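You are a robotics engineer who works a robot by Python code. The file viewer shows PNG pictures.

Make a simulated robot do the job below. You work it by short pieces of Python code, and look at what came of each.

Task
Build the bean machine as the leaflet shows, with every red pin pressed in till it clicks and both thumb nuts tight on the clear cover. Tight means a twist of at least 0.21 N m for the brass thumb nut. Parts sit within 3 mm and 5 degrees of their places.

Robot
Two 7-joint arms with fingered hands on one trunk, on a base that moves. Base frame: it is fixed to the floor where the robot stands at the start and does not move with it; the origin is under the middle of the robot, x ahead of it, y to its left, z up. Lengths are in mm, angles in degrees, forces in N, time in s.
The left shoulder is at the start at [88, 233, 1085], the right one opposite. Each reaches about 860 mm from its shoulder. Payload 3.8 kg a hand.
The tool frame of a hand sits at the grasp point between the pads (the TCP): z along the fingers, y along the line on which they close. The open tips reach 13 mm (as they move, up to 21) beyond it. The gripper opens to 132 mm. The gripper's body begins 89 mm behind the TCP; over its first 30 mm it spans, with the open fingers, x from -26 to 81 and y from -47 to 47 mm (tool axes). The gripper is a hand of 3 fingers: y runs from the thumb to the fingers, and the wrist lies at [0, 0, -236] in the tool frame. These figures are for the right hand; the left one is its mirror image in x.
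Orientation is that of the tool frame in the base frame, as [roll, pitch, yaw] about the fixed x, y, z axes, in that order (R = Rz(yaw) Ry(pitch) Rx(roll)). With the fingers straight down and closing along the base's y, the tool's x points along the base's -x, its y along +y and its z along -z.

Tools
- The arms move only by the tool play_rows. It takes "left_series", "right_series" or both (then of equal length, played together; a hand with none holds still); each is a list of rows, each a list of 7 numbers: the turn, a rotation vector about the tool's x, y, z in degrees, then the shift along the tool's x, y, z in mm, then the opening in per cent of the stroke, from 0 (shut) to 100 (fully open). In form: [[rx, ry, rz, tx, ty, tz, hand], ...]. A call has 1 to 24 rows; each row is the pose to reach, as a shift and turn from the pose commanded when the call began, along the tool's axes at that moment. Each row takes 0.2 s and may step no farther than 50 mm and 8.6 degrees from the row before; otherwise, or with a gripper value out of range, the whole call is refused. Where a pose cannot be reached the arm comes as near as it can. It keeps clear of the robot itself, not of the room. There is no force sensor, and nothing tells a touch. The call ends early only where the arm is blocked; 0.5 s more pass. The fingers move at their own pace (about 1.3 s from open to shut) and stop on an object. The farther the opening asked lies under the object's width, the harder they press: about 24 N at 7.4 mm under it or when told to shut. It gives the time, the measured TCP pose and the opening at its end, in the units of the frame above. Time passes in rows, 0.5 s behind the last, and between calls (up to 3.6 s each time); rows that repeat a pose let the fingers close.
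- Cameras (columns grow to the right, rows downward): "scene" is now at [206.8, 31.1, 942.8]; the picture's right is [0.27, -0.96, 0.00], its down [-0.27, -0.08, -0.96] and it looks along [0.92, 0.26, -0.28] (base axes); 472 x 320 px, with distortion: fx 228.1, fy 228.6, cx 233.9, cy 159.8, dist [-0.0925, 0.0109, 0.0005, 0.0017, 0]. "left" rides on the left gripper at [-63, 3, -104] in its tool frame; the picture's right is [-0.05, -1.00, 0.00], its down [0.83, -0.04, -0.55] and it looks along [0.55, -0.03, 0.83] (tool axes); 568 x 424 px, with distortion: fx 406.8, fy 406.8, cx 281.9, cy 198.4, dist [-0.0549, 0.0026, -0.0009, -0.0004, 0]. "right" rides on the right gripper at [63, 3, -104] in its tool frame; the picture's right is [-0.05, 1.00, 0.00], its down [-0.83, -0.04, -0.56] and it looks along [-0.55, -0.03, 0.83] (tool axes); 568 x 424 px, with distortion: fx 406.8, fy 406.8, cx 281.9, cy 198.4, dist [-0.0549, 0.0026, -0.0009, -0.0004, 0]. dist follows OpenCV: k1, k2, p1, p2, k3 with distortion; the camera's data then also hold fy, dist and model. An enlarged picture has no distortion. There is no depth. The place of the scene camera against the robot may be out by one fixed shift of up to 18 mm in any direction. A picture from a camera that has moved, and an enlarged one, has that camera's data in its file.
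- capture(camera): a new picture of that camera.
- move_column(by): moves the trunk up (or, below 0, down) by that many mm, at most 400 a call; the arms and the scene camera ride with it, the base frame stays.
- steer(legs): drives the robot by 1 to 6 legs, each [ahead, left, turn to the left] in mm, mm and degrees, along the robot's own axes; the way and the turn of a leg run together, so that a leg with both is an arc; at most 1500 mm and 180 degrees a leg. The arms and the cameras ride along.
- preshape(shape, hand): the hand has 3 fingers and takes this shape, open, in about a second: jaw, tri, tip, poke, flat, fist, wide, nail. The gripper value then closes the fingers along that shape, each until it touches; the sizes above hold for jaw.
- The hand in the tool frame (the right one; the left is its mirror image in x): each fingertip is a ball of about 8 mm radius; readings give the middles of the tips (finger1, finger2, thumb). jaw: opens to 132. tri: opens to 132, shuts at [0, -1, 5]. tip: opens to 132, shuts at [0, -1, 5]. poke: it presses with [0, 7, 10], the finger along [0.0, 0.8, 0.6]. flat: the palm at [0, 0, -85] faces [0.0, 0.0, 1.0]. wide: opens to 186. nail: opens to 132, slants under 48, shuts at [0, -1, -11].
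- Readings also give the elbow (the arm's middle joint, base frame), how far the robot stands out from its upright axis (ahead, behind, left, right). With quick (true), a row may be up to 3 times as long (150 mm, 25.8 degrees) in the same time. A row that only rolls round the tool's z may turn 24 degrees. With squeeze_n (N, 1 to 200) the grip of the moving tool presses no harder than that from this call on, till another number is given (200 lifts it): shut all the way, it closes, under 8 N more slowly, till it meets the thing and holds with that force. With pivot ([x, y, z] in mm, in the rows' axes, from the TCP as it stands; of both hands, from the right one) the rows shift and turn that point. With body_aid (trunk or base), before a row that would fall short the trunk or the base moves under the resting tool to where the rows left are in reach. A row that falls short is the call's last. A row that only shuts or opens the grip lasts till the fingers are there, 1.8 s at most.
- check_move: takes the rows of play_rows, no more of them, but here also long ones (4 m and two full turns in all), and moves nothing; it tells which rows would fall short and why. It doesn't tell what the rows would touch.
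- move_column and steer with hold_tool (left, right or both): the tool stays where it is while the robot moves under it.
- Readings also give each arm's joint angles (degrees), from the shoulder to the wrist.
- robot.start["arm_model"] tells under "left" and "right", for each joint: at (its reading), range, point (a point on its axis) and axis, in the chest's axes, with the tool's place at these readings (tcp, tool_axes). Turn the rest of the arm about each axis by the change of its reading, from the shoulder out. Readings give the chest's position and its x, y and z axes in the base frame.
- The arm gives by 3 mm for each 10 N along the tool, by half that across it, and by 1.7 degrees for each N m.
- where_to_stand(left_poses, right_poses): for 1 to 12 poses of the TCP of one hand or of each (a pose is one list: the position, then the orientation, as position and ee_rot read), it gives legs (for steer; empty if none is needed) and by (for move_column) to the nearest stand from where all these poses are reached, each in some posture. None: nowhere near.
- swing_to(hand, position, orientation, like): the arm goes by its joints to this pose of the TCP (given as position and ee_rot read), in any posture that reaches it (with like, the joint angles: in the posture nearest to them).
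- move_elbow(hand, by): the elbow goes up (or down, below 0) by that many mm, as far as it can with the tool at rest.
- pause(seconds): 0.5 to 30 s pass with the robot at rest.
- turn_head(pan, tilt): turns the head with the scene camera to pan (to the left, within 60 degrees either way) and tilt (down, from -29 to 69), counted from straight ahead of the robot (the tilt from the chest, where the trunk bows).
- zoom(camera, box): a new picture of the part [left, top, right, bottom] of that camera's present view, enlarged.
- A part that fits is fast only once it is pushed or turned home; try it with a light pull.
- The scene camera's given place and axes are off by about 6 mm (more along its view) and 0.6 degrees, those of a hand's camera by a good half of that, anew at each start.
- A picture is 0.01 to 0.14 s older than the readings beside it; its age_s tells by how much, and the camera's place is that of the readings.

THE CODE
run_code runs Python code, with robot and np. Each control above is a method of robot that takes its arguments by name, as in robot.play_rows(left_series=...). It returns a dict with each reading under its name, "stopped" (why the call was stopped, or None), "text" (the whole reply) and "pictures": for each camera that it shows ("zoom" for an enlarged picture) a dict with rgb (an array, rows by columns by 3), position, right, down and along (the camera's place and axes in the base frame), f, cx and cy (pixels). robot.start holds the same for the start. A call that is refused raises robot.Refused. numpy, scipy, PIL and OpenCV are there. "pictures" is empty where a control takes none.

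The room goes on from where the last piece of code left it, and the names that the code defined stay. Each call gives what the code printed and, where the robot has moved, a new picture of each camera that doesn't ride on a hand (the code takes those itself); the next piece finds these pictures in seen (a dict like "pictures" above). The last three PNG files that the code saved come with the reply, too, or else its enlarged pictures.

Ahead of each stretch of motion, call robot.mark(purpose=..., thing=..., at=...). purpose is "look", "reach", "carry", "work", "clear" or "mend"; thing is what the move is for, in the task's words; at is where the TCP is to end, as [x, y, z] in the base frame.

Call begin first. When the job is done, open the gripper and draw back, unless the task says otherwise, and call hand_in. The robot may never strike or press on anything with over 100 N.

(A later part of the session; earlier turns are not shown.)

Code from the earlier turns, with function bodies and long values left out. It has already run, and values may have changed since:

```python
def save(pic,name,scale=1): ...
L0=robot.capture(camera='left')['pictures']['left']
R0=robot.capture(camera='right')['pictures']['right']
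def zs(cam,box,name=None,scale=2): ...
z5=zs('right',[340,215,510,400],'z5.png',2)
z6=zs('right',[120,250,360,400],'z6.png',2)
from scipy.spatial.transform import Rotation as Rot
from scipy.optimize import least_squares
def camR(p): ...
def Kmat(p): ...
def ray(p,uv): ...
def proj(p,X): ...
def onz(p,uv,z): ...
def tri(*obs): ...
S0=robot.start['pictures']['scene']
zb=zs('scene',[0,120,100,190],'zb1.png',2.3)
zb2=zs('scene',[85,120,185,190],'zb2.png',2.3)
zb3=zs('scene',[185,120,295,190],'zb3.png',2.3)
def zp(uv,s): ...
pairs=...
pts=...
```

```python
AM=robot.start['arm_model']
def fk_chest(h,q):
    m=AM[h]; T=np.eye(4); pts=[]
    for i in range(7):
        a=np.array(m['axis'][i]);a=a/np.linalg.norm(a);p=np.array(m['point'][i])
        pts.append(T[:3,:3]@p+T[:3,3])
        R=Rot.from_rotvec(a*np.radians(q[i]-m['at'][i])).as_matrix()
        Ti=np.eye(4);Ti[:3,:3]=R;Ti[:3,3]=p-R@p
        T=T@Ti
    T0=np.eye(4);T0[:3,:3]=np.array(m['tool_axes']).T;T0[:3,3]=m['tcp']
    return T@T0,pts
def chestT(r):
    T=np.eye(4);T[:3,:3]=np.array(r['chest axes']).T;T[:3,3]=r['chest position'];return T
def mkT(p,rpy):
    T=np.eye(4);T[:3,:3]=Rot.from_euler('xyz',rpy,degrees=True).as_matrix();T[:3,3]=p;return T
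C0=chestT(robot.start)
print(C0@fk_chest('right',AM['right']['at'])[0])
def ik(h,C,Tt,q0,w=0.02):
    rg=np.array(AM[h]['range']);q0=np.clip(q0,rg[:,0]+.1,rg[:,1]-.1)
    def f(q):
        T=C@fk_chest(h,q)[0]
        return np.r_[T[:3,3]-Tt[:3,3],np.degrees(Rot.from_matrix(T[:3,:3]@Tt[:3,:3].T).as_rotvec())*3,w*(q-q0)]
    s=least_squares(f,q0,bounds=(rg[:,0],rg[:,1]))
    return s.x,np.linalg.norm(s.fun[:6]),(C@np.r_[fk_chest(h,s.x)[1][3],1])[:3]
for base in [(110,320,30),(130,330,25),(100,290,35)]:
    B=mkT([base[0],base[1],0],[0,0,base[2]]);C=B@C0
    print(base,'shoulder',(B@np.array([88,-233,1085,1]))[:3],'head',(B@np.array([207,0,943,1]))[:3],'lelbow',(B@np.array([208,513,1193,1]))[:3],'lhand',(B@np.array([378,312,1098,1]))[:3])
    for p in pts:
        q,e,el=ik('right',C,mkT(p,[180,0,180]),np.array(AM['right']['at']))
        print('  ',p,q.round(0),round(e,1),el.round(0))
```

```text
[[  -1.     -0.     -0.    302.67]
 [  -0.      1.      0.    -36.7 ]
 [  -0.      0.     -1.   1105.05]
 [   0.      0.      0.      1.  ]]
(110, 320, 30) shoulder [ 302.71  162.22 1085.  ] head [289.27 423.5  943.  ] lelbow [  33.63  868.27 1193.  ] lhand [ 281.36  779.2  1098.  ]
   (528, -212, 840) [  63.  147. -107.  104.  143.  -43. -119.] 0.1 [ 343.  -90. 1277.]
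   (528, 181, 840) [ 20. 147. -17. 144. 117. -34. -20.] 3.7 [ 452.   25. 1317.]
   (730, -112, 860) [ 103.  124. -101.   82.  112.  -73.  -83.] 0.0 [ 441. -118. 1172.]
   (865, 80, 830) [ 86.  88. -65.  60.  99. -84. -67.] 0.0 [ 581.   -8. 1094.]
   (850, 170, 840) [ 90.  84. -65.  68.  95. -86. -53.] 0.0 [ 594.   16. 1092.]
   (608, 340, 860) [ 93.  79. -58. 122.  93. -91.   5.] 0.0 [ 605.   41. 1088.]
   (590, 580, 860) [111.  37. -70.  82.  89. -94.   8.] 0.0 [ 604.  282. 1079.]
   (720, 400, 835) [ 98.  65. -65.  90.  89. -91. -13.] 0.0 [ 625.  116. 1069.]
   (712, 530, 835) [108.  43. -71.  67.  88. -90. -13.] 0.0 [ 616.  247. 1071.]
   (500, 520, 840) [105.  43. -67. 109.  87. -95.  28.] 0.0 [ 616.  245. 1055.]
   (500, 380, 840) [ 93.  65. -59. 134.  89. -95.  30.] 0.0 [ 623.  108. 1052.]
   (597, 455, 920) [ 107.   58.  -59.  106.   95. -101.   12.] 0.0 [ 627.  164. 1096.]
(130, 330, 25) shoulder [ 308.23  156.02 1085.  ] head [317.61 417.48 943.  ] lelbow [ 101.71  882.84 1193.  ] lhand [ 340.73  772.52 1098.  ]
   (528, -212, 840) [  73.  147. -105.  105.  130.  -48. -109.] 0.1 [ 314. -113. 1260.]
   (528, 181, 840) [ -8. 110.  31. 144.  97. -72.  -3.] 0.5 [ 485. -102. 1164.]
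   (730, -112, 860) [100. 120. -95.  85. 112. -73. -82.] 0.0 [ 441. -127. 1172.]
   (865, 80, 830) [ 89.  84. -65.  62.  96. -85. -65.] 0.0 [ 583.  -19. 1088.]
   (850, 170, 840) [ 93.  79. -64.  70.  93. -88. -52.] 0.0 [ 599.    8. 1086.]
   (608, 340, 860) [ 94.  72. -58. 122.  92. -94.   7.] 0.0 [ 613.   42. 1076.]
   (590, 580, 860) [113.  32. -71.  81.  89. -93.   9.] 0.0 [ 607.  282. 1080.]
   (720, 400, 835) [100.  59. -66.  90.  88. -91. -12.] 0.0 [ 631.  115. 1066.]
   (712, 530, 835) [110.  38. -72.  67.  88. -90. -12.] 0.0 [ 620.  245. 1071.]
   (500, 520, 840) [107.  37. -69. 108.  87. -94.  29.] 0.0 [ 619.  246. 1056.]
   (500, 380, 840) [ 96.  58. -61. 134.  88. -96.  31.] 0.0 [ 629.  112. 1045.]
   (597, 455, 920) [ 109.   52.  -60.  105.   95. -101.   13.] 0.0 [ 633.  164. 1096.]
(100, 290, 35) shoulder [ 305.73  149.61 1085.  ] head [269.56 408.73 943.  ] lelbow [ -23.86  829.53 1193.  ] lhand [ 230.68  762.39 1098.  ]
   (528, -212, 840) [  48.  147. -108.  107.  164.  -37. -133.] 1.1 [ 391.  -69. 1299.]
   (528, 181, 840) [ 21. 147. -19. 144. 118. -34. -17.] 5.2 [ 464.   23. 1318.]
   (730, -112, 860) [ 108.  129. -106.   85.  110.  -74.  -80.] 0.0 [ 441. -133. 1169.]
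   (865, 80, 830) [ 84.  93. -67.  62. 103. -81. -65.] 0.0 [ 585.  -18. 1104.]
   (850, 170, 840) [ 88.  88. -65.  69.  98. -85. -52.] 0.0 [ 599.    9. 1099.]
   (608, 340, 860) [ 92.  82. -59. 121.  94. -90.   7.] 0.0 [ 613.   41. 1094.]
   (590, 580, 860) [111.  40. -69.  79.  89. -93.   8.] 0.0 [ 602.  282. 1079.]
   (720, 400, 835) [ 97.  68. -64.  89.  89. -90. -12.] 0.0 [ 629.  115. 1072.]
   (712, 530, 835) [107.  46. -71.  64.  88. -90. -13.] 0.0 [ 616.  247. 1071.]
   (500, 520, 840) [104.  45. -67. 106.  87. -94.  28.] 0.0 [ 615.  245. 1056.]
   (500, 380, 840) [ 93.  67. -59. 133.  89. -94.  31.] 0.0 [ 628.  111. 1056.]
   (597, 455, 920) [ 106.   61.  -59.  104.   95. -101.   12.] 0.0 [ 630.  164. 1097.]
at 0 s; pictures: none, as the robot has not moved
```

```python
import time
def best_margin(h,C,p,yaw=180):
    rg=np.array(AM[h]['range']);Tt=mkT(p,[180,0,yaw])
    def f(q):
        T=C@fk_chest(h,q)[0]
        m=np.minimum(q-rg[:,0],rg[:,1]-q)
        return np.r_[T[:3,3]-Tt[:3,3],np.degrees(Rot.from_matrix(T[:3,:3]@Tt[:3,:3].T).as_rotvec())*3,0.3*np.exp(-m[[0,1,2,4,5]]/15)]
    q0=np.array([95,70,-60,100,95,-90,0.]) if h=='right' else np.array([95,70,-60,100,-95,90,0.])
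    s=least_squares(f,q0,bounds=(rg[:,0],rg[:,1]),max_nfev=60)
    q=s.x;m=np.minimum(q-rg[:,0],rg[:,1]-q)
    return q,np.linalg.norm(s.fun[:6]),m
pp=[(528,-212,840),(528,-212,900),(528,50,840),(528,137,840),(528,181,840),(730,-112,860),(865,80,830),(850,170,840),(590,580,860),(712,530,835),(500,380,840),(597,455,920)]
t0=time.time()
for base in [(110,300,20),(120,310,15),(95,290,25)]:
    B=mkT([base[0],base[1],0],[0,0,base[2]]);C=B@C0
    print(base,'shoulder',(B@np.array([88,-233,1085,1]))[:3],'head',(B@np.array([207,0,943,1]))[:3],'lelbow',(B@np.array([208,513,1193,1]))[:3],'lhand',(B@np.array([378,312,1098,1]))[:3])
    for p in pp:
        q,e,m=best_margin('right',C,p)
        print('  ',p,q.round(0),round(e,1),m[:6].min().round(0))
print(time.time()-t0)
```

```text
(110, 300, 20) shoulder [ 272.38  111.15 1085.  ] head [304.52 370.8  943.  ] lelbow [ 130.   853.2 1193. ] lhand [ 358.49  722.47 1098.  ]
   (528, -212, 840) [ 69. 141. -91. 109. 124. -50. -96.] 0.0 6.0
   (528, -212, 900) [ 87. 146. -90. 108. 117. -69. -92.] 0.0 1.0
   (528, 50, 840) [ 85. 122. -72. 141.  97. -66. -28.] 0.0 3.0
   (528, 137, 840) [ 65. 100. -38. 141.  94. -81.  -7.] 0.0 3.0
   (528, 181, 840) [ 79.  90. -50. 140.  92. -86.   1.] 0.0 4.0
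   (730, -112, 860) [ 63. 107. -49.  81. 108. -79. -75.] 0.0 36.0
   (865, 80, 830) [ 98.  67. -66.  47.  90. -89. -68.] 0.0 26.0
   (850, 170, 840) [102.  63. -69.  54.  91. -89. -56.] 0.0 26.0
   (590, 580, 860) [124.  19. -85.  60. 101. -85.  -3.] 0.0 30.0
   (712, 530, 835) [118.  19. -80.  37.  95. -87. -27.] 0.0 28.0
   (500, 380, 840) [116.  53. -83. 122.  93. -81.  24.] 0.0 22.0
   (597, 455, 920) [124.  44. -79.  91. 102. -90.   4.] 0.0 25.0
(120, 310, 15) shoulder [ 265.31  107.72 1085.  ] head [319.95 363.58 943.  ] lelbow [ 188.14  859.35 1193.  ] lhand [ 404.37  709.2  1098.  ]
   (528, -212, 840) [ 79. 136. -90. 109. 116. -57. -91.] 0.0 11.0
   (528, -212, 900) [ 96. 140. -89. 107. 112. -74. -89.] 0.0 7.0
   (528, 50, 840) [ 81. 116. -65. 140.  97. -69. -28.] 0.0 4.0
   (528, 137, 840) [ 70.  92. -40. 140.  93. -87.  -7.] 0.0 4.0
   (528, 181, 840) [ 82.  83. -51. 139.  91. -90.   1.] 0.0 5.0
   (730, -112, 860) [ 52.  93. -20.  78.  91. -93. -73.] 0.0 22.0
   (865, 80, 830) [101.  60. -68.  42.  89. -89. -70.] 0.0 26.0
   (850, 170, 840) [108.  57. -77.  50.  95. -87. -58.] 0.0 28.0
   (590, 580, 860) [126.  13. -85.  57. 102. -84.  -6.] 0.0 31.0
   (712, 530, 835) [120.  11. -80.  29.  95. -87. -31.] 0.0 27.0
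   (500, 380, 840) [123.  48. -89. 120.  96. -76.  23.] 0.0 24.0
   (597, 455, 920) [126.  39. -80.  89. 103. -89.   2.] 0.0 26.0
(95, 290, 25) shoulder [ 273.23  116.02 1085.  ] head [282.61 377.48 943.  ] lelbow [  66.71  842.84 1193.  ] lhand [ 305.73  732.52 1098.  ]
   (528, -212, 840) [  61.  144.  -93.  109.  134.  -44. -104.] 0.0 3.0
   (528, -212, 900) [ 74. 147. -90. 104. 127. -64. -99.] 9.9 0.0
   (528, 50, 840) [ 85. 128. -76. 141.  98. -63. -30.] 0.0 3.0
   (528, 137, 840) [ 57. 109. -35. 141.  97. -73.  -9.] 0.0 3.0
   (528, 181, 840) [ 75.  97. -48. 140.  94. -82.   1.] 0.0 4.0
   (730, -112, 860) [ 61. 114. -56.  81. 115. -73. -78.] 0.0 33.0
   (865, 80, 830) [ 97.  73. -70.  47.  95. -87. -69.] 0.0 28.0
   (850, 170, 840) [100.  68. -69.  55.  93. -89. -56.] 0.0 26.0
   (590, 580, 860) [122.  25. -83.  62.  99. -86.  -2.] 0.0 29.0
   (712, 530, 835) [115.  25. -75.  40.  90. -89. -26.] 0.0 26.0
   (500, 380, 840) [112.  58. -79. 123.  92. -83.  25.] 0.0 21.0
   (597, 455, 920) [119.  49. -74.  92.  99. -93.   4.] 0.0 22.0
7.651042699813843
at 0 s; pictures: none, as the robot has not moved
```

```python
robot.mark(purpose='look',thing='free room to the left of the table',at=[302,-36,1104])
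r=robot.turn_head(pan=60,tilt=5)
print(r['text'])
S1=robot.capture(camera='scene')['pictures']['scene']
print({k:v for k,v in S1.items() if k!='rgb'})
save(S1,'S1.png',2.3)
```

```text
t: 1.4
left_position: [378.5, 312.0, 1097.8]
left_ee_rot: [180.0, 0.0, 180.0]
left_grip_width: 131.7
left_shape: jaw
left_fingertips: [[-11.6, 73.9, 5.3], [11.6, 74.4, 4.5], [-0.1, -75.3, 4.5]]
left_joint angles: [124.8, 96.8, -56.5, 113.3, -57.3, 115.2, -34.9]
left_elbow: [208.0, 513.2, 1192.9]
right_position: [302.0, -36.4, 1103.8]
right_ee_rot: [-179.9, 0.0, -180.0]
right_grip_width: 131.6
right_shape: jaw
right_fingertips: [[11.8, 74.3, 4.9], [-11.5, 74.6, 5.0], [-0.4, -74.9, 4.5]]
right_joint angles: [130.9, 43.6, -43.6, 114.4, 125.1, -113.8, 22.9]
right_elbow: [382.6, -288.8, 1206.4]
trunk travel left (down, up): [-375.0, 107.0]
robot x, y, heading: [-0.7, 2.9, 0.1]
stands out: [466.0, 280.0, 582.0, 359.0]
chest position: [41.7, -0.3, 1074.6]
chest axes: [[0.8929, 0.0, -0.4503], [0.0, 1.0, 0.0], [0.4503, 0.0, 0.8929]]
head pan, tilt: [45.8, 5.1]
cut short: leg 1
{'position': array([175.4,  82.9, 966. ]), 'right': array([ 0.72, -0.7 ,  0.  ]), 'down': array([-0.06, -0.06, -1.  ]), 'along': array([ 0.69,  0.71, -0.09]), 'f': 228.1, 'cx': 233.9, 'cy': 159.8, 'fy': 228.6, 'dist': array([-0.09,  0.01,  0.  ,  0.  ,  0.  ]), 'model': 'radial', 'age_s': 0.045}
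at 1 s; pictures: scene, S1.png
```

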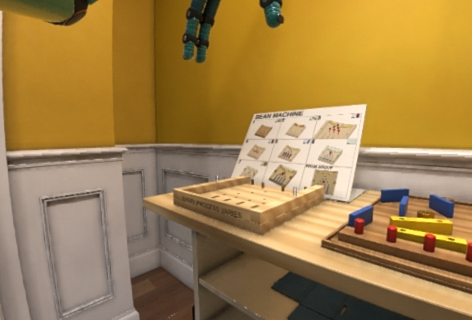

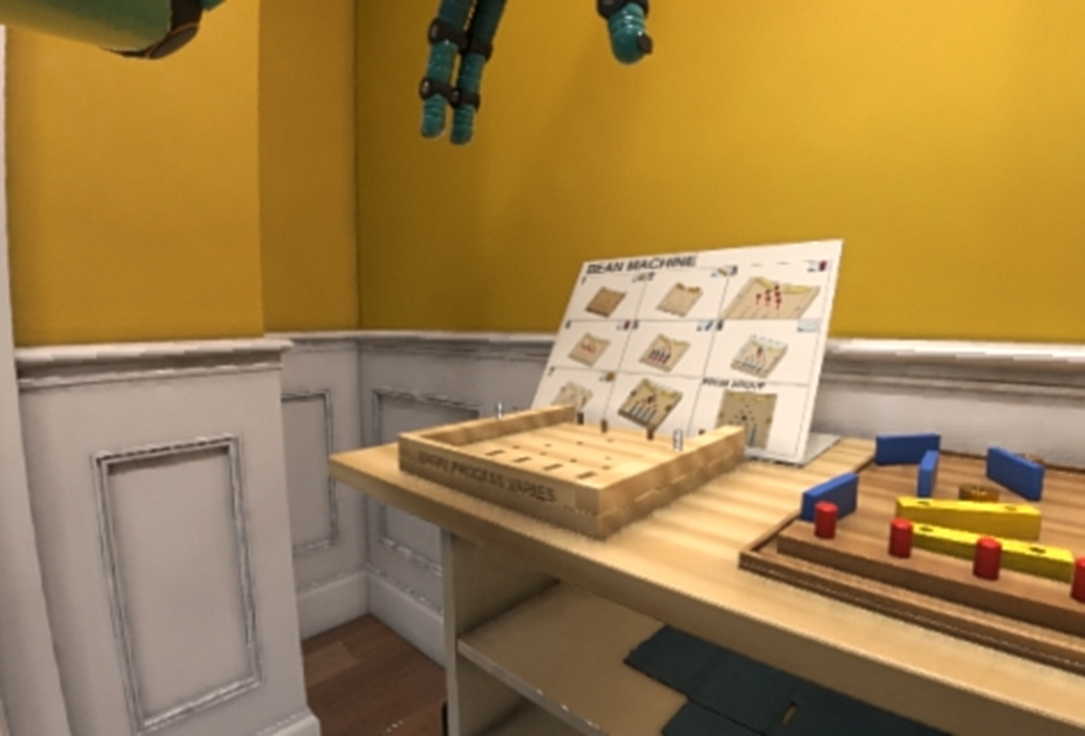

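```python
robot.mark(purpose='reach',thing='working stand between the parts tray and the board',at=[406,369,1104])
r=robot.steer(legs=[[161,275,20]])
print(r['text'])
r=robot.turn_head(pan=-12,tilt=20)
print(r['text'])
R1=robot.capture(camera='right')['pictures']['right']
S2=robot.capture(camera='scene')['pictures']['scene']
save(R1,'R1.png',2);save(S2,'S2.png',2.3)
```

```text
t: 4.7
left_position: [356.2, 721.5, 1098.1]
left_ee_rot: [180.0, 0.0, -159.8]
left_grip_width: 131.7
left_shape: jaw
left_fingertips: [[-11.6, 73.9, 5.3], [11.6, 74.4, 4.5], [-0.1, -75.3, 4.5]]
left_joint angles: [124.8, 96.8, -56.5, 113.3, -57.3, 115.2, -34.9]
left_elbow: [125.8, 850.1, 1190.9]
right_position: [403.7, 366.3, 1104.1]
right_ee_rot: [-179.9, 0.0, -159.9]
right_grip_width: 131.6
right_shape: jaw
right_fingertips: [[11.8, 74.3, 4.9], [-11.5, 74.6, 5.0], [-0.4, -74.9, 4.5]]
right_joint angles: [130.9, 43.6, -43.6, 114.4, 125.1, -113.8, 22.9]
right_elbow: [567.5, 155.7, 1203.7]
trunk travel left (down, up): [-375.0, 107.0]
robot x, y, heading: [108.6, 298.1, 19.9]
stands out: [466.0, 280.0, 582.0, 358.0]
chest position: [145.0, 310.8, 1074.2]
chest axes: [[0.8388, 0.3059, -0.4504], [-0.3427, 0.9394, -0.0003], [0.423, 0.1547, 0.8928]]
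head pan, tilt: [45.8, 5.1]
t: 6.4
left_position: [356.2, 721.2, 1098.2]
left_ee_rot: [180.0, 0.0, -159.8]
left_grip_width: 131.7
left_shape: jaw
left_fingertips: [[-11.6, 73.9, 5.3], [11.6, 74.4, 4.5], [-0.1, -75.3, 4.5]]
left_joint angles: [124.8, 96.8, -56.5, 113.3, -57.3, 115.2, -34.9]
left_elbow: [128.4, 851.9, 1191.7]
right_position: [403.8, 366.1, 1104.1]
right_ee_rot: [-179.9, 0.0, -159.9]
right_grip_width: 131.6
right_shape: jaw
right_fingertips: [[11.8, 74.3, 4.9], [-11.5, 74.6, 5.0], [-0.4, -74.9, 4.5]]
right_joint angles: [130.9, 43.6, -43.6, 114.4, 125.1, -113.8, 22.9]
right_elbow: [567.5, 155.7, 1203.7]
trunk travel left (down, up): [-375.0, 107.0]
robot x, y, heading: [108.6, 298.2, 19.9]
stands out: [466.0, 280.0, 582.0, 359.0]
chest position: [145.1, 310.6, 1074.2]
chest axes: [[0.8388, 0.3061, -0.4503], [-0.3428, 0.9394, 0.0], [0.423, 0.1544, 0.8929]]
head pan, tilt: [-12.1, 20.0]
at 6 s; pictures: scene, R1.png, S2.png
```

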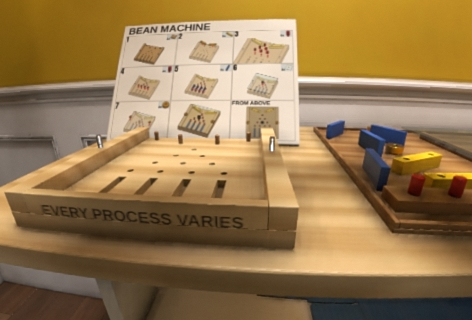

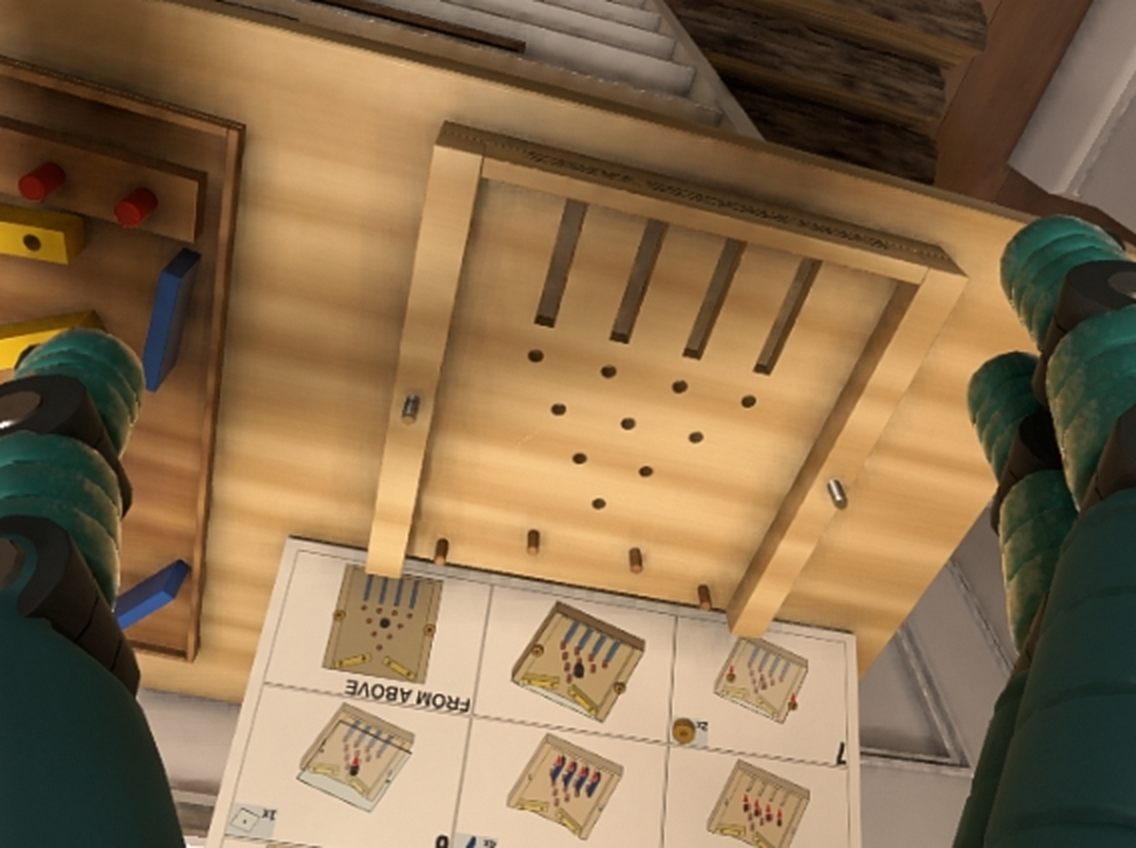

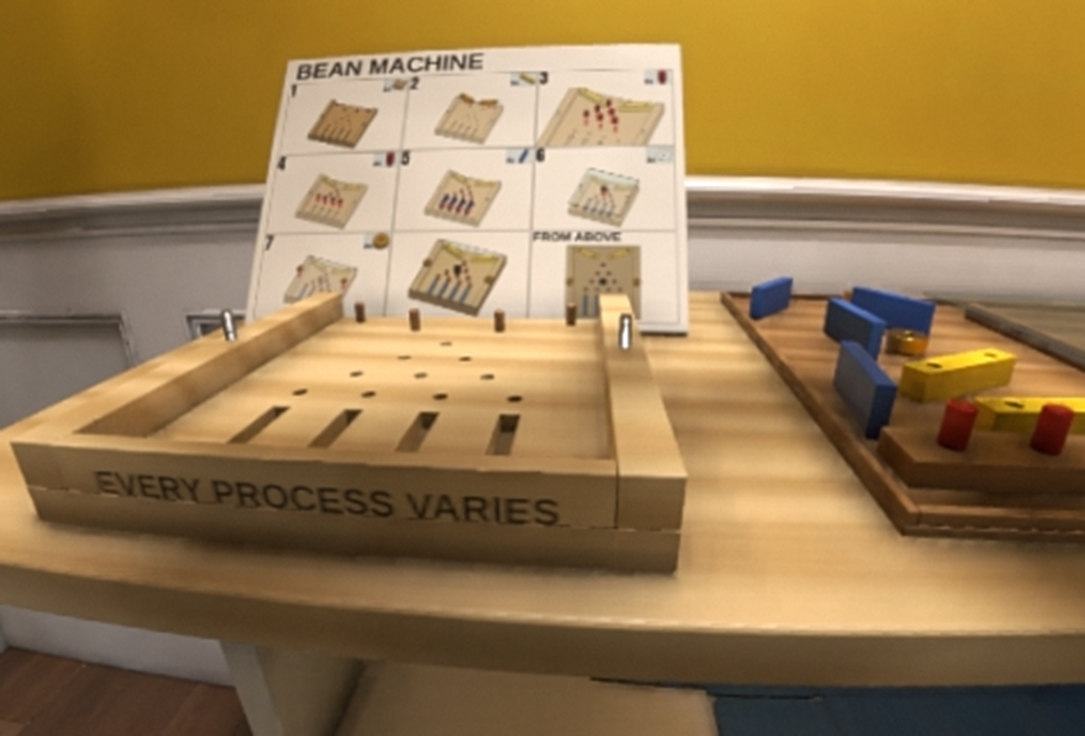

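```python
last=r
PICS={}
def Tm(r=None):
    r=r or last
    return mkT(r['right_position'],r['right_ee_rot'])
def shot(cam,name=None,box=None,scale=None):
    rr=robot.zoom(camera=cam,box=[int(round(b)) for b in box]) if box is not None else robot.capture(camera=cam)
    p=rr['pictures']['zoom' if box is not None else cam]
    p['cam']=cam; p['T']=Tm(rr) if 'right_position' in rr else Tm()
    p['keys']=list(rr.keys())
    if name:
        PICS[name]=p; p['s']=scale or (2 if cam!='scene' else 2.3); save(p,name+'.png',p['s'])
    return p
a=shot('right','A1',[185,140,445,335])
print(a['keys'])
b=shot('scene','A2',[85,120,290,210])
c=shot('scene','A3',[310,110,472,220])
print(repr(a['position']),a['right'].tolist(),a['f'],a['cx'],a['cy'],a['rgb'].shape)
```

```text
['stopped', 'text', '2.13 times; it has an f, cx and cy of its own', 'pictures']
array([ 345.8,  349. , 1208.2]) [-0.2938, 0.9559, 0.0009] 866.0 211.5 125.3 (421, 568, 3)
at 6 s; pictures: A1.png, A2.png, A3.png
```

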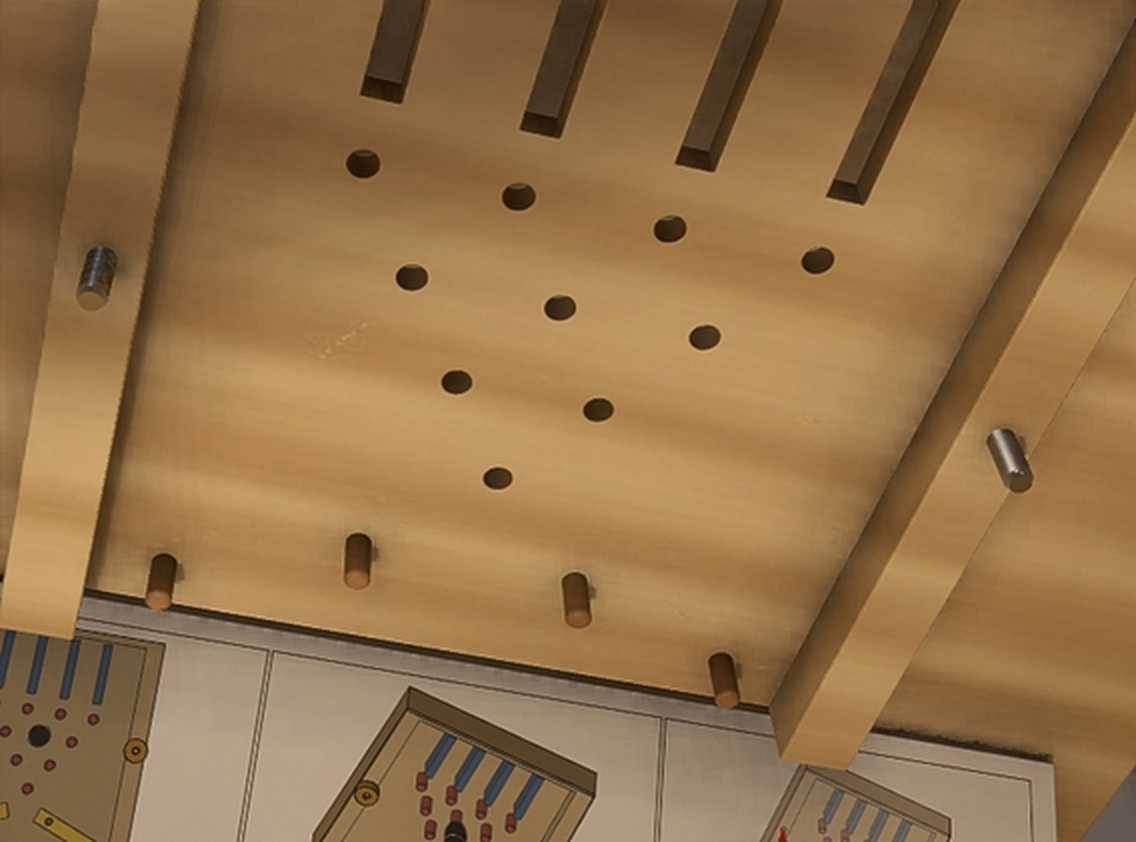

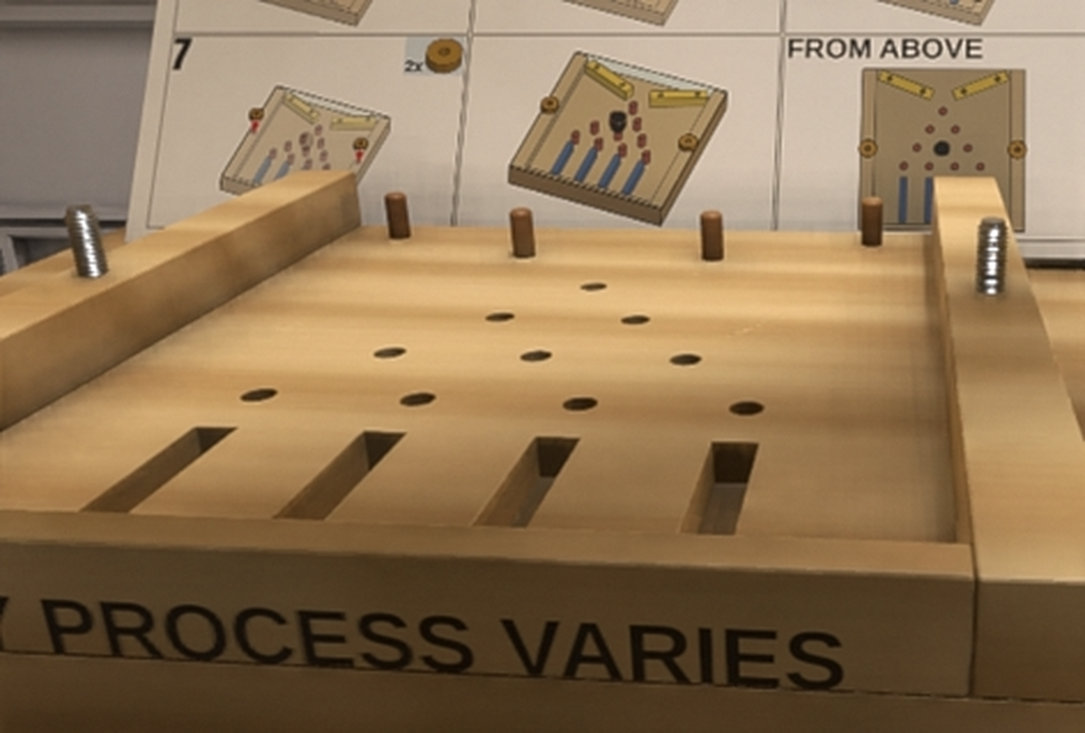

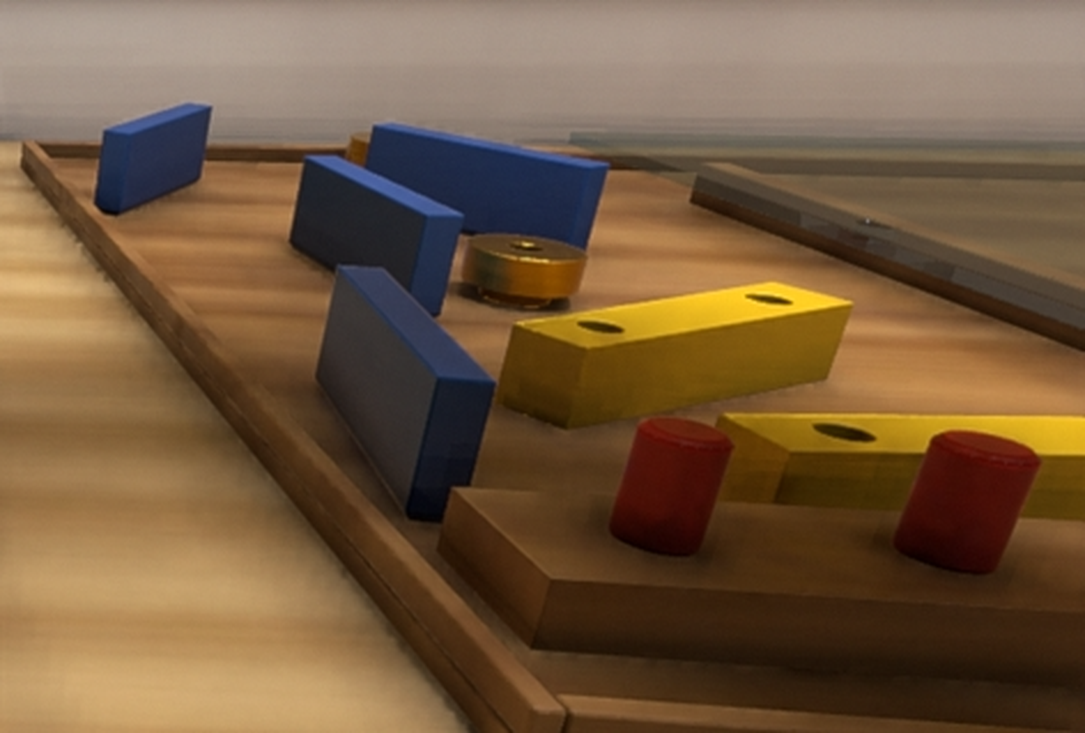

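```python
def P(name,u,v):
    p=PICS[name]; return (p,zp((u,v),p['s']))
hA={'h0':((497,478),(594,287)),'h1R':((456,382),(636,320)),'h1L':((598,409),(500,317)),
'h2R':((411,277),(686,359)),'h2M':((560,307),(536,356)),'h2L':((704,337),(390,353)),
'h3R':((363,164),(747,408)),'h3MR':((518,196),(580,403)),'h3ML':((670,228),(418,399)),'h3L':((818,260),(259,395)),
'dwRo':((158,600),(872,200)),'dwRi':((357,578),(711,214)),'dwLi':((578,618),(521,211)),'dwLo':((727,698),(396,196)),
'stR':((92,299),(993,220)),'stL':((1020,482),(79,209)),
's0a':((360,96),(758,443)),'s0b':((402,103),(713,442)),'s3a':((826,197),(238,428)),'s3b':((864,205),(195,427))}
F={}
for k,(u,v) in hA.items():
    X,e=tri(P('A1',*u),P('A2',*v));F[k]=X;print(k,X,e)
```

```text
h0 [663.86 466.33 821.41] [3.25, 3.25]
h1R [633.22 443.77 821.44] [3.38, 3.38]
h1L [631.26 485.94 820.99] [3.25, 3.25]
h2R [602.06 421.03 821.84] [3.4, 3.4]
h2M [600.59 463.43 820.94] [3.31, 3.31]
h2L [599.38 505.88 819.98] [3.09, 3.09]
h3R [571.64 398.63 821.59] [3.57, 3.57]
h3MR [569.8  440.74 821.06] [3.32, 3.32]
h3ML [568.31 483.18 820.17] [3.28, 3.28]
h3L [566.9  526.01 819.29] [3.07, 3.07]
dwRo [722.24 379.67 840.09] [3.31, 3.31]
dwRi [697.92 433.77 838.93] [3.26, 3.26]
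dwLi [695.46 501.82 838.24] [3.19, 3.19]
dwLo [715.92 558.69 837.17] [3.09, 3.09]
stR [602.44 340.24 863.88] [3.55, 3.55]
stL [593.26 588.17 860.37] [2.68, 2.68]
s0a [552.78 392.52 821.17] [3.48, 3.48]
s0b [551.74 403.13 821.18] [3.65, 3.65]
s3a [548.15 520.07 818.64] [3.0, 3.0]
s3b [547.6  530.99 818.46] [2.89, 2.89]
at 6 s; pictures: none, as the robot has not moved
```

```python
from scipy.spatial.transform import Slerp
Tc=Tm().copy(); gc=100.0
LOG=[]
def D(p,yaw): return mkT(p,[180,0,yaw])
def pct(w): return float(np.clip(w/1.32,0,100))
def rowof(T0,T,g):
    d=np.linalg.inv(T0)@T
    return [float(x) for x in np.r_[np.degrees(Rot.from_matrix(d[:3,:3]).as_rotvec()),d[:3,3],g]]
def plan(wps,T0=None,g0=None,step=44.,astep=8.0,rad=35.,ease=True):
    """wps: list of (T, opening pct or None). corners rounded, eased ends"""
    T0=Tc if T0 is None else T0; g0=gc if g0 is None else g0
    Ts=[T0];gs=[g0]
    for T,g in wps: Ts.append(T);gs.append(gs[-1] if g is None else g)
    n=len(Ts)
    sl=Slerp(np.arange(n),Rot.from_matrix([T[:3,:3] for T in Ts]))
    Pp=np.array([T[:3,3] for T in Ts])
    u=np.linspace(0,n-1,200*(n-1)+1)
    pos=np.array([np.interp(u,np.arange(n),Pp[:,k]) for k in range(3)]).T
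    for i in range(1,n-1):
        l0=np.linalg.norm(Pp[i]-Pp[i-1]);l1=np.linalg.norm(Pp[i+1]-Pp[i])
        if min(l0,l1)<1e-6: continue
        a=min(rad/l0,0.5 if i>1 else 0.6);b=min(rad/l1,0.5 if i<n-2 else 0.6)
        A=Pp[i]+(Pp[i-1]-Pp[i])*a;B=Pp[i]+(Pp[i+1]-Pp[i])*b
        m=(u>=i-a)&(u<=i+b);t=((u[m]-(i-a))/(a+b))[:,None]
        pos[m]=(1-t)**2*A+2*t*(1-t)*Pp[i]+t**2*B
    Rs=sl(u)
    da=np.degrees((Rs[:-1].inv()*Rs[1:]).magnitude());dp=np.linalg.norm(np.diff(pos,axis=0),axis=1)
    c=np.r_[0,np.cumsum(np.maximum(np.maximum(dp/step,da/astep),1e-6))]
    L=c[-1]
    if ease and L>1.0:
        N=int(np.ceil(L+1.0)); w=np.ones(N); w[0]=0.6; w[-1]=0.4
    else:
        N=max(1,int(np.ceil(L-1e-3))); w=np.ones(N)
    s=np.cumsum(w)/w.sum()*L
    out=[]
    for si in s:
        ui=float(np.clip(np.interp(si,c,u),0,n-1))
        T=np.eye(4);T[:3,:3]=sl(ui).as_matrix();T[:3,3]=[np.interp(ui,u,pos[:,k]) for k in range(3)]
        out.append((T,float(np.interp(ui,np.arange(n),gs))))
    out[-1]=(Ts[-1],gs[-1])
    return out
def play(seq,quiet=False,**kw):
    global Tc,gc,last
    for i in range(0,len(seq),24):
        part=seq[i:i+24]
        rows=[rowof(Tc,T,g) for T,g in part]
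        r=robot.play_rows(right_series=rows,**kw)
        last=r; Tc=part[-1][0].copy(); gc=part[-1][1]
        LOG.append((r['t'],Tc.copy(),Tm(),gc,r['right_grip_width']))
        extra=[l for l in r['text'].split('\n') if not l.startswith(('t:','left_','right_','trunk travel','robot x','stands out','chest ','head pan'))]
        if r['stopped'] or extra: print('!!',r['stopped'],extra)
        if r['stopped']: break
    if not quiet: status()
    return r
def err():
    M=Tm(); return M[:3,3]-Tc[:3,3], np.degrees(Rot.from_matrix(M[:3,:3]@Tc[:3,:3].T).as_rotvec())
def status():
    e,a=err()
    print('t',last['t'],'pos',last['right_position'],last['right_ee_rot'],'w',last['right_grip_width'],'err',e.round(1),a.round(2))
def full():
    print(' tips',last['right_fingertips'],'q',last['right_joint angles'],'chest',last['chest position'],'base',last['robot x, y, heading'])
def check(seq):
    rows=[rowof(Tc,T,g) for T,g in seq[:24]]
    return robot.check_move(right_series=rows)['text']
# pictures of the tray from the present pose first (free)
shot('right','A4',[0,60,130,200])
seq=plan([(D([600,200,1000],140),pct(60)),(D([640,113,915],115.8),pct(42))])
print(len(seq),check(seq))
```

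```text
12 every row is in reach
right fingertips at the last pose, as now bent (base frame): [[701.0, 157.0, 910.0], [712.0, 135.0, 910.0], [572.0, 81.0, 911.0]]
at 6 s; pictures: scene, A4.png
```

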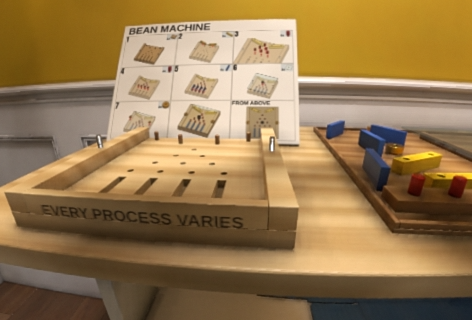

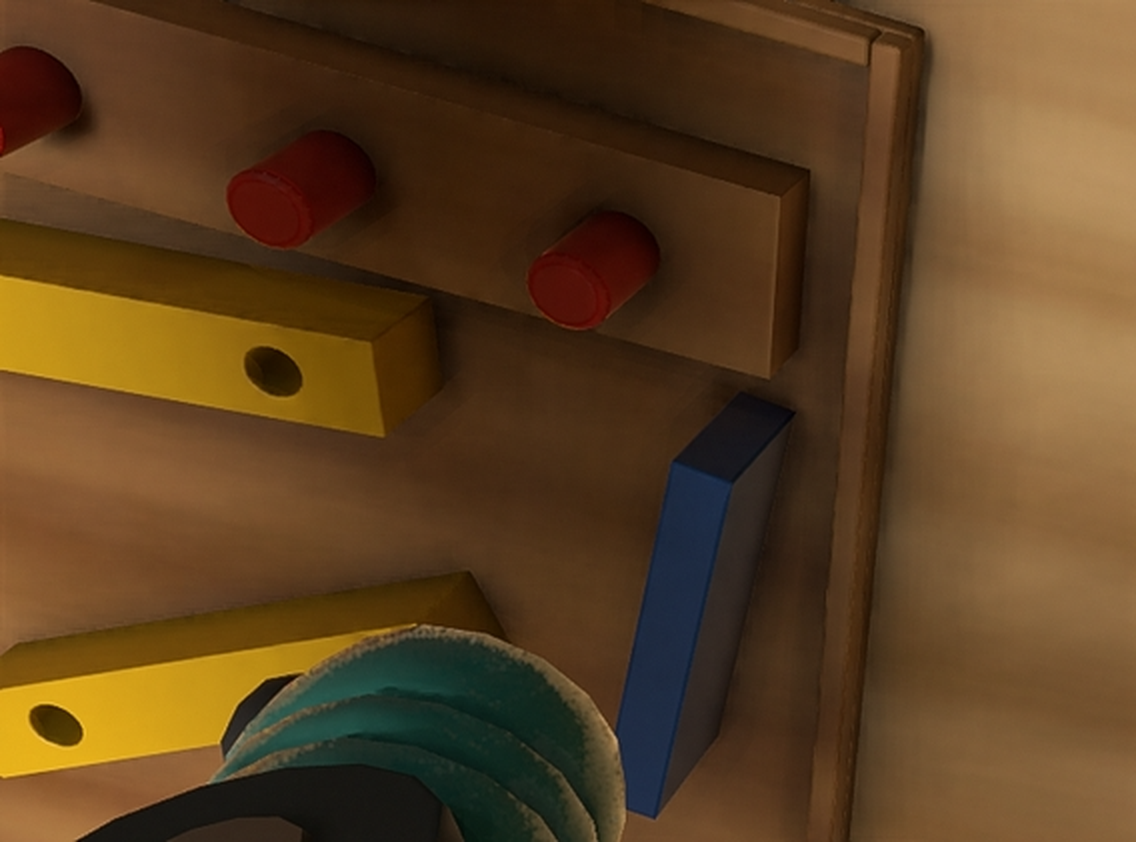

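```python
robot.mark(purpose='reach',thing='yellow guide (first)',at=[640,113,830])
play(plan([(D([510,262,1030],168),pct(100))]));full()
shot('right','B0')
play(plan([(D([615,140,955],122),pct(52)),(D([640,113,900],115.8),pct(42))]));full()
shot('right','C0')
shot('scene','C1')
```

```text
!! None ["right joints allow a turn about the tool's z of: [150.0, -200.0]"]
t 8.0 pos [510.3, 261.0, 1029.9] [-179.9, -0.2, 167.8] w 103.1 err [ 0.3 -1.  -0.1] [-0.06  0.22 -0.2 ]
 tips [[12.1, 58.3, 4.8], [-12.4, 58.1, 4.3], [-0.3, -60.2, 3.8]] q [123.4, 76.9, -59.0, 125.2, 120.1, -102.1, 24.2] chest [145.7, 311.2, 1076.2] base [108.6, 298.2, 19.9]
!! None ["right joints allow a turn about the tool's z of: [130.0, -200.0]"]
t 10.3 pos [640.4, 114.2, 900.7] [180.0, -0.3, 115.9] w 39.2 err [0.4 1.2 0.7] [0.27 0.13 0.1 ]
 tips [[12.9, 27.8, 4.6], [-11.9, 28.2, 5.2], [0.0, -25.2, 3.2]] q [99.4, 99.9, -68.1, 116.6, 102.7, -85.7, 35.4] chest [145.6, 311.1, 1076.2] base [108.6, 298.2, 19.9]
at 10 s; pictures: scene, B0.png, C0.png, C1.png
```

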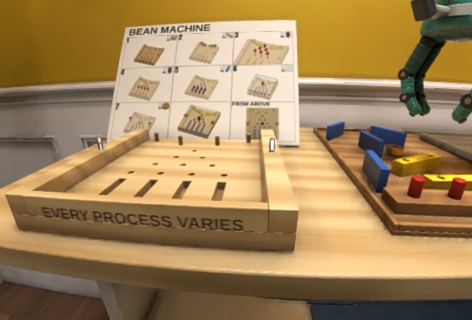

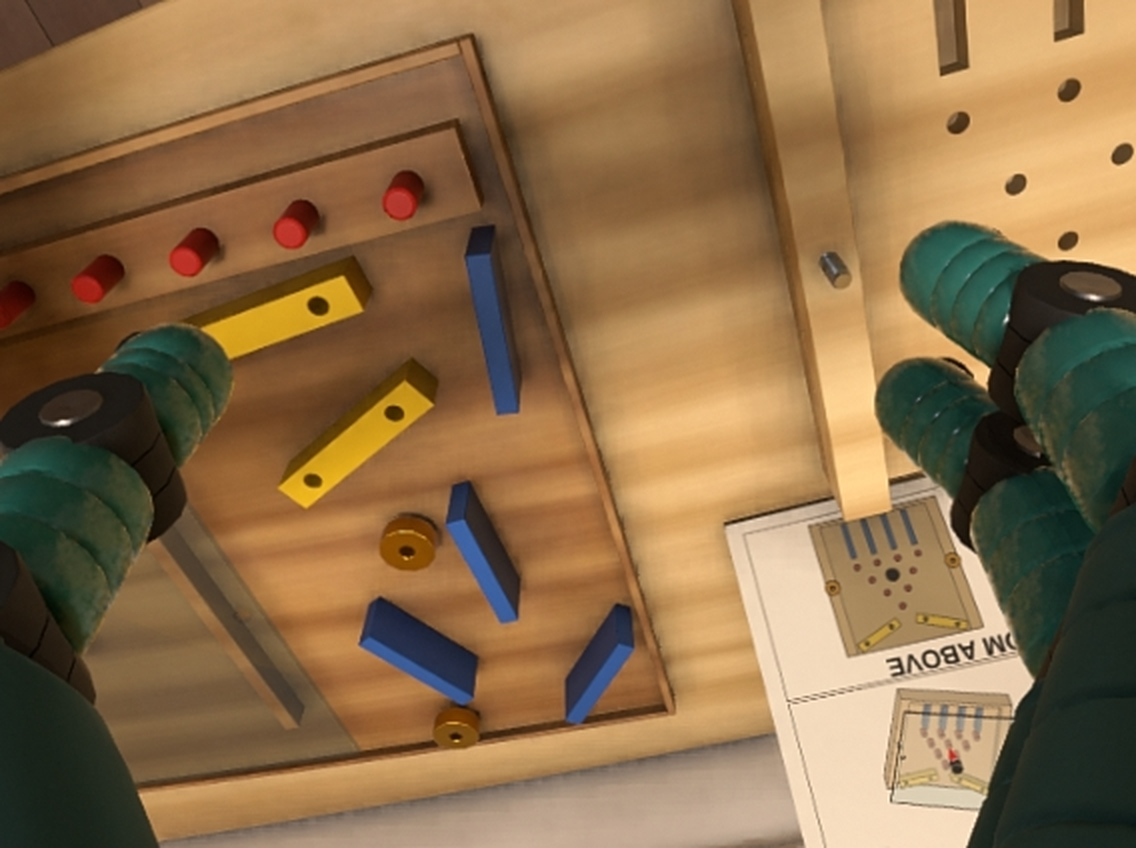

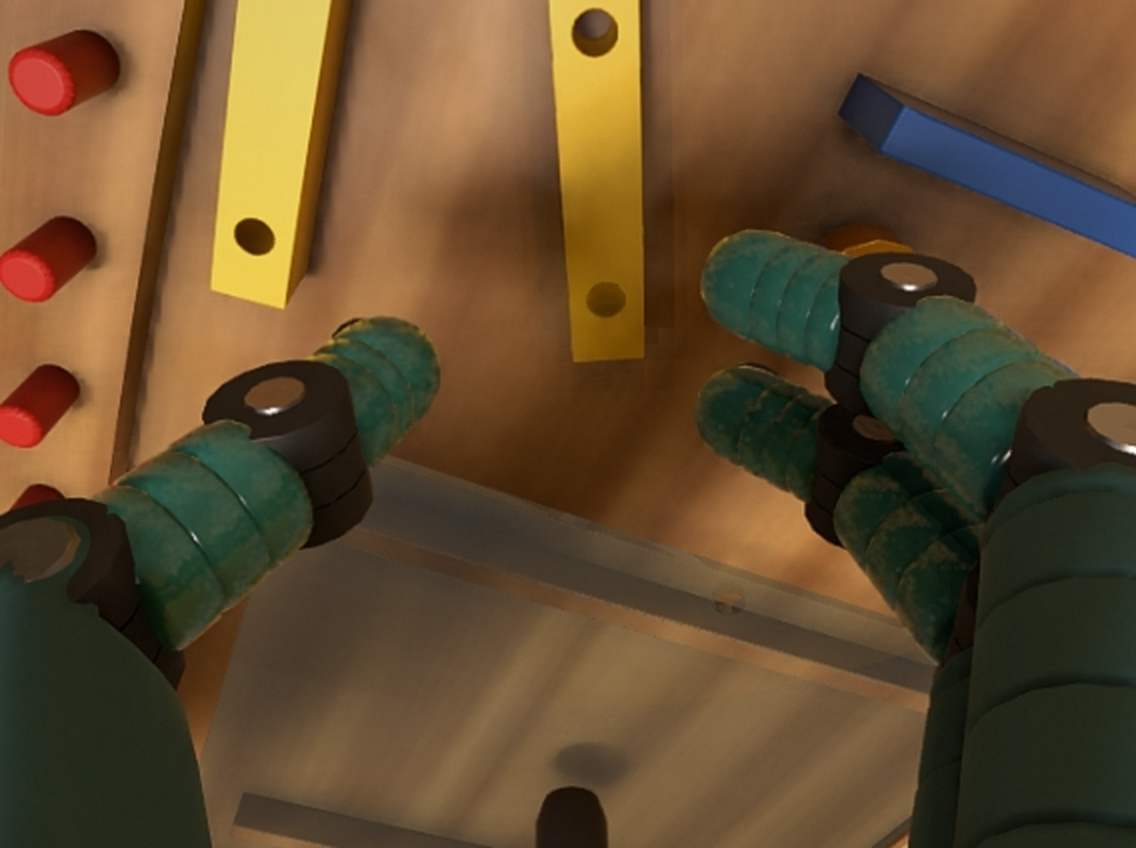

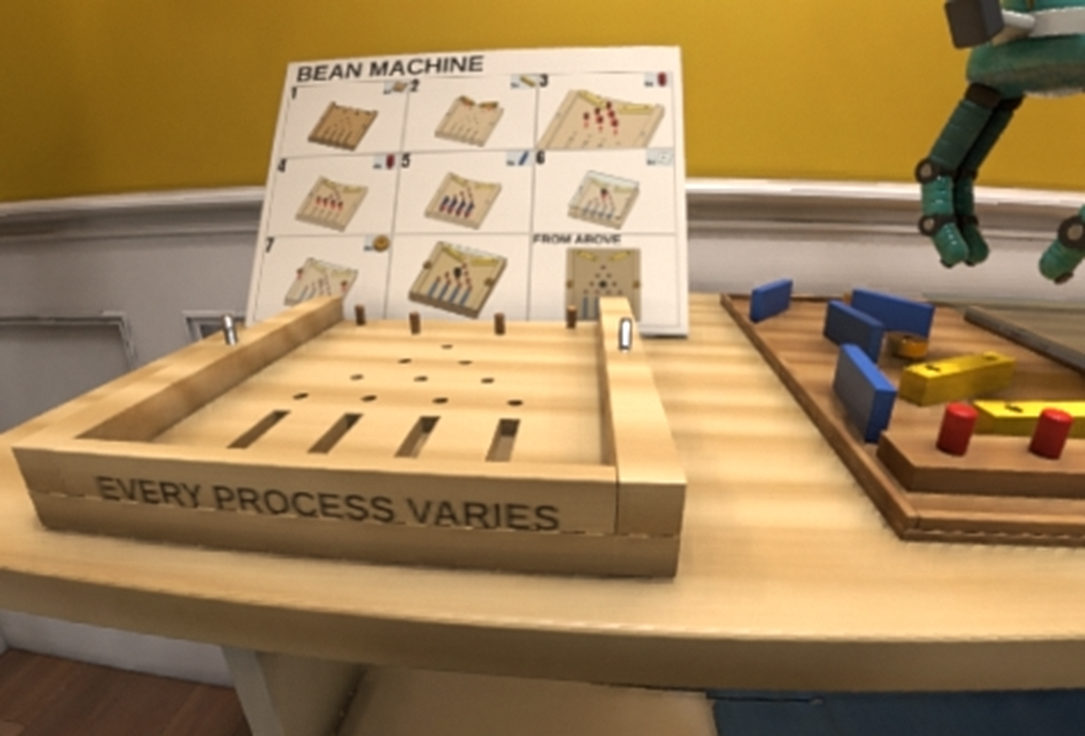

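```python
from scipy.ndimage import map_coordinates, gaussian_filter, gaussian_filter1d
CAL={'right':np.zeros(6),'scene':np.zeros(6)}
def cal(p,d=None):
    d=CAL[p['cam']] if d is None else d
    q=dict(p);R=camR(p)
    q['position']=np.array(p['position'])+R@d[:3]
    R2=R@Rot.from_rotvec(np.radians(d[3:6])).as_matrix()
    q['right'],q['down'],q['along']=R2[:,0],R2[:,1],R2[:,2]
    return q
def gray(p,w=(0.45,0.45,0.1)): return p['rgb'].astype(float)@np.array(w)
def circfit(p,X0,r0,sign=1,win=0.4,img=None,ang=(0,360),fixr=False,Rp=np.eye(3),it=3):
    img=gray(p) if img is None else img
    X0=np.array(X0,float).copy();r=r0
    th=np.radians(np.linspace(ang[0],ang[1],72,endpoint=False));dirs=np.c_[np.cos(th),np.sin(th),0*th]@Rp.T
    for k in range(it):
        rs=np.linspace(r*(1-win),r*(1+win),61)
        Q=X0+dirs[:,None,:]*rs[None,:,None]
        uv=proj(p,Q.reshape(-1,3))
        I=map_coordinates(img,[uv[:,1],uv[:,0]],order=3,mode='nearest').reshape(len(th),-1)
        g=sign*gaussian_filter1d(I,2.0,axis=1,order=1)
        j=np.argmax(g[:,2:-2],axis=1)+2;ii=np.arange(len(th))
        den=(g[ii,j-1]-2*g[ii,j]+g[ii,j+1]);dj=np.where(abs(den)>1e-9,0.5*(g[ii,j-1]-g[ii,j+1])/np.where(abs(den)>1e-9,den,1),0).clip(-1,1)
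        re=rs[j]+dj*(rs[1]-rs[0]);w=g[ii,j].clip(0);w=np.minimum(w/ (np.median(w)+1e-9),1)
        pt=np.c_[np.cos(th),np.sin(th)]*re[:,None]
        f=lambda x:w*(np.linalg.norm(pt-x[:2],axis=1)-(r0 if fixr else x[2]))
        s=least_squares(f,[0,0,r],loss='cauchy',f_scale=0.1)
        X0=X0+Rp@np.r_[s.x[:2],0];r=r0 if fixr else s.x[2];win=max(win*0.7,0.2)
    return X0,r,float(np.median(abs(s.fun)))
for nm,p in [('R0',R0),('z5',z5),('z6',z6),('R1',R1)]:
    p['cam']='right';p['s']=2;PICS[nm]=p
OBS=[] # (picname, feature, uv)
def addhole(nm,k,u,v,z,r0=4.3):
    p,uv=P(nm,u,v);X=onz(p,uv,z);X,r,e=circfit(p,X,r0)
    uv2=proj(p,X)[0];OBS.append((nm,k,uv2));print(nm,k,X.round(1),round(r,2),round(e,2),(uv2-uv).round(1))
    if k not in F: F[k]=X
def addpt(nm,k,u,v,z):
    p,uv=P(nm,u,v);OBS.append((nm,k,uv))
    if k not in F: F[k]=onz(p,uv,z)
for k,(u,v) in hA.items():
    if k[0]=='h': addhole('A1',k,*u,821)
for k,uv in {'h3R':(958,122),'h3MR':(1069,90),'h2R':(1016,184),'h2M':(1121,154),'h1R':(1068,241)}.items(): addhole('B0',k,*uv,821)
for k,uv in {'g1L':(318,306),'g2L':(394,413),'g2R':(313,481)}.items(): addhole('B0',k,*uv,832)
for k,uv in {'g1L':(590,141),'g1R':(374,164),'g2L':(594,292),'g2R':(404,361)}.items(): addhole('z5',k,*uv,832)
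for k,uv in {'g1L':(273,371),'g2R':(55,724)}.items(): addhole('A4',k,*uv,832)
shot('right','C2',[240,0,360,90]);shot('right','C3',[250,110,360,192]);shot('right','C4',[70,80,190,170])
```

```text
A1 h0 [663.3 469.8 821. ] 4.3 0.04 [0.3 0. ]
A1 h1R [632.7 447.3 821. ] 4.32 0.02 [ 0.2 -0.1]
A1 h1L [630.4 489.1 821. ] 4.34 0.03 [0.  0.3]
A1 h2R [602.  424.7 821. ] 4.36 0.04 [0.3 0.1]
A1 h2M [599.7 466.6 821. ] 4.33 0.04 [-0.1  0.3]
A1 h2L [597.5 508.4 821. ] 4.32 0.03 [0.2 0.1]
A1 h3R [571.3 402.2 821. ] 4.38 0.03 [-0.1 -0.3]
A1 h3MR [569.  444.1 821. ] 4.38 0.04 [0.2 0.2]
A1 h3ML [566.7 485.9 821. ] 4.35 0.04 [-0.1  0.3]
A1 h3L [564.5 527.8 821. ] 4.34 0.03 [-0.3  0.1]
B0 h3R [568.5 401.4 821. ] 4.33 0.04 [-0.1  0.2]
B0 h3MR [566.3 443.3 821. ] 4.32 0.04 [-0.2 -0.1]
B0 h2R [599.3 423.9 821. ] 4.31 0.06 [-0.3  0. ]
B0 h2M [597.1 465.8 821. ] 4.29 0.05 [ 0.5 -0.1]
B0 h1R [630.1 446.3 821. ] 4.23 0.03 [-0.1 -0.2]
B0 g1L [572.8 137.9 832. ] 4.44 0.04 [-0.1 -0.1]
B0 g2L [631.8 148.5 832. ] 4.4 0.07 [-0. -0.]
B0 g2R [658.3  95.7 832. ] 4.44 0.06 [-0.2 -0.3]
z5 g1L [569.2 131.7 832. ] 4.48 0.03 [ 0.3 -0.2]
z5 g1R [574.9  73.1 832. ] 4.46 0.04 [-0.1  0.2]
z5 g2L [627.7 141.8 832. ] 4.42 0.04 [ 0.1 -0.1]
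z5 g2R [654.2  89.2 832. ] 4.46 0.04 [0.2 0.2]
A4 g1L [575.1 139.  832. ] 4.59 0.02 [-0.2  0.2]
A4 g2R [661.2  96.2 832. ] 4.56 0.03 [0.3 0.5]
at 10 s; pictures: C2.png, C3.png, C4.png
```

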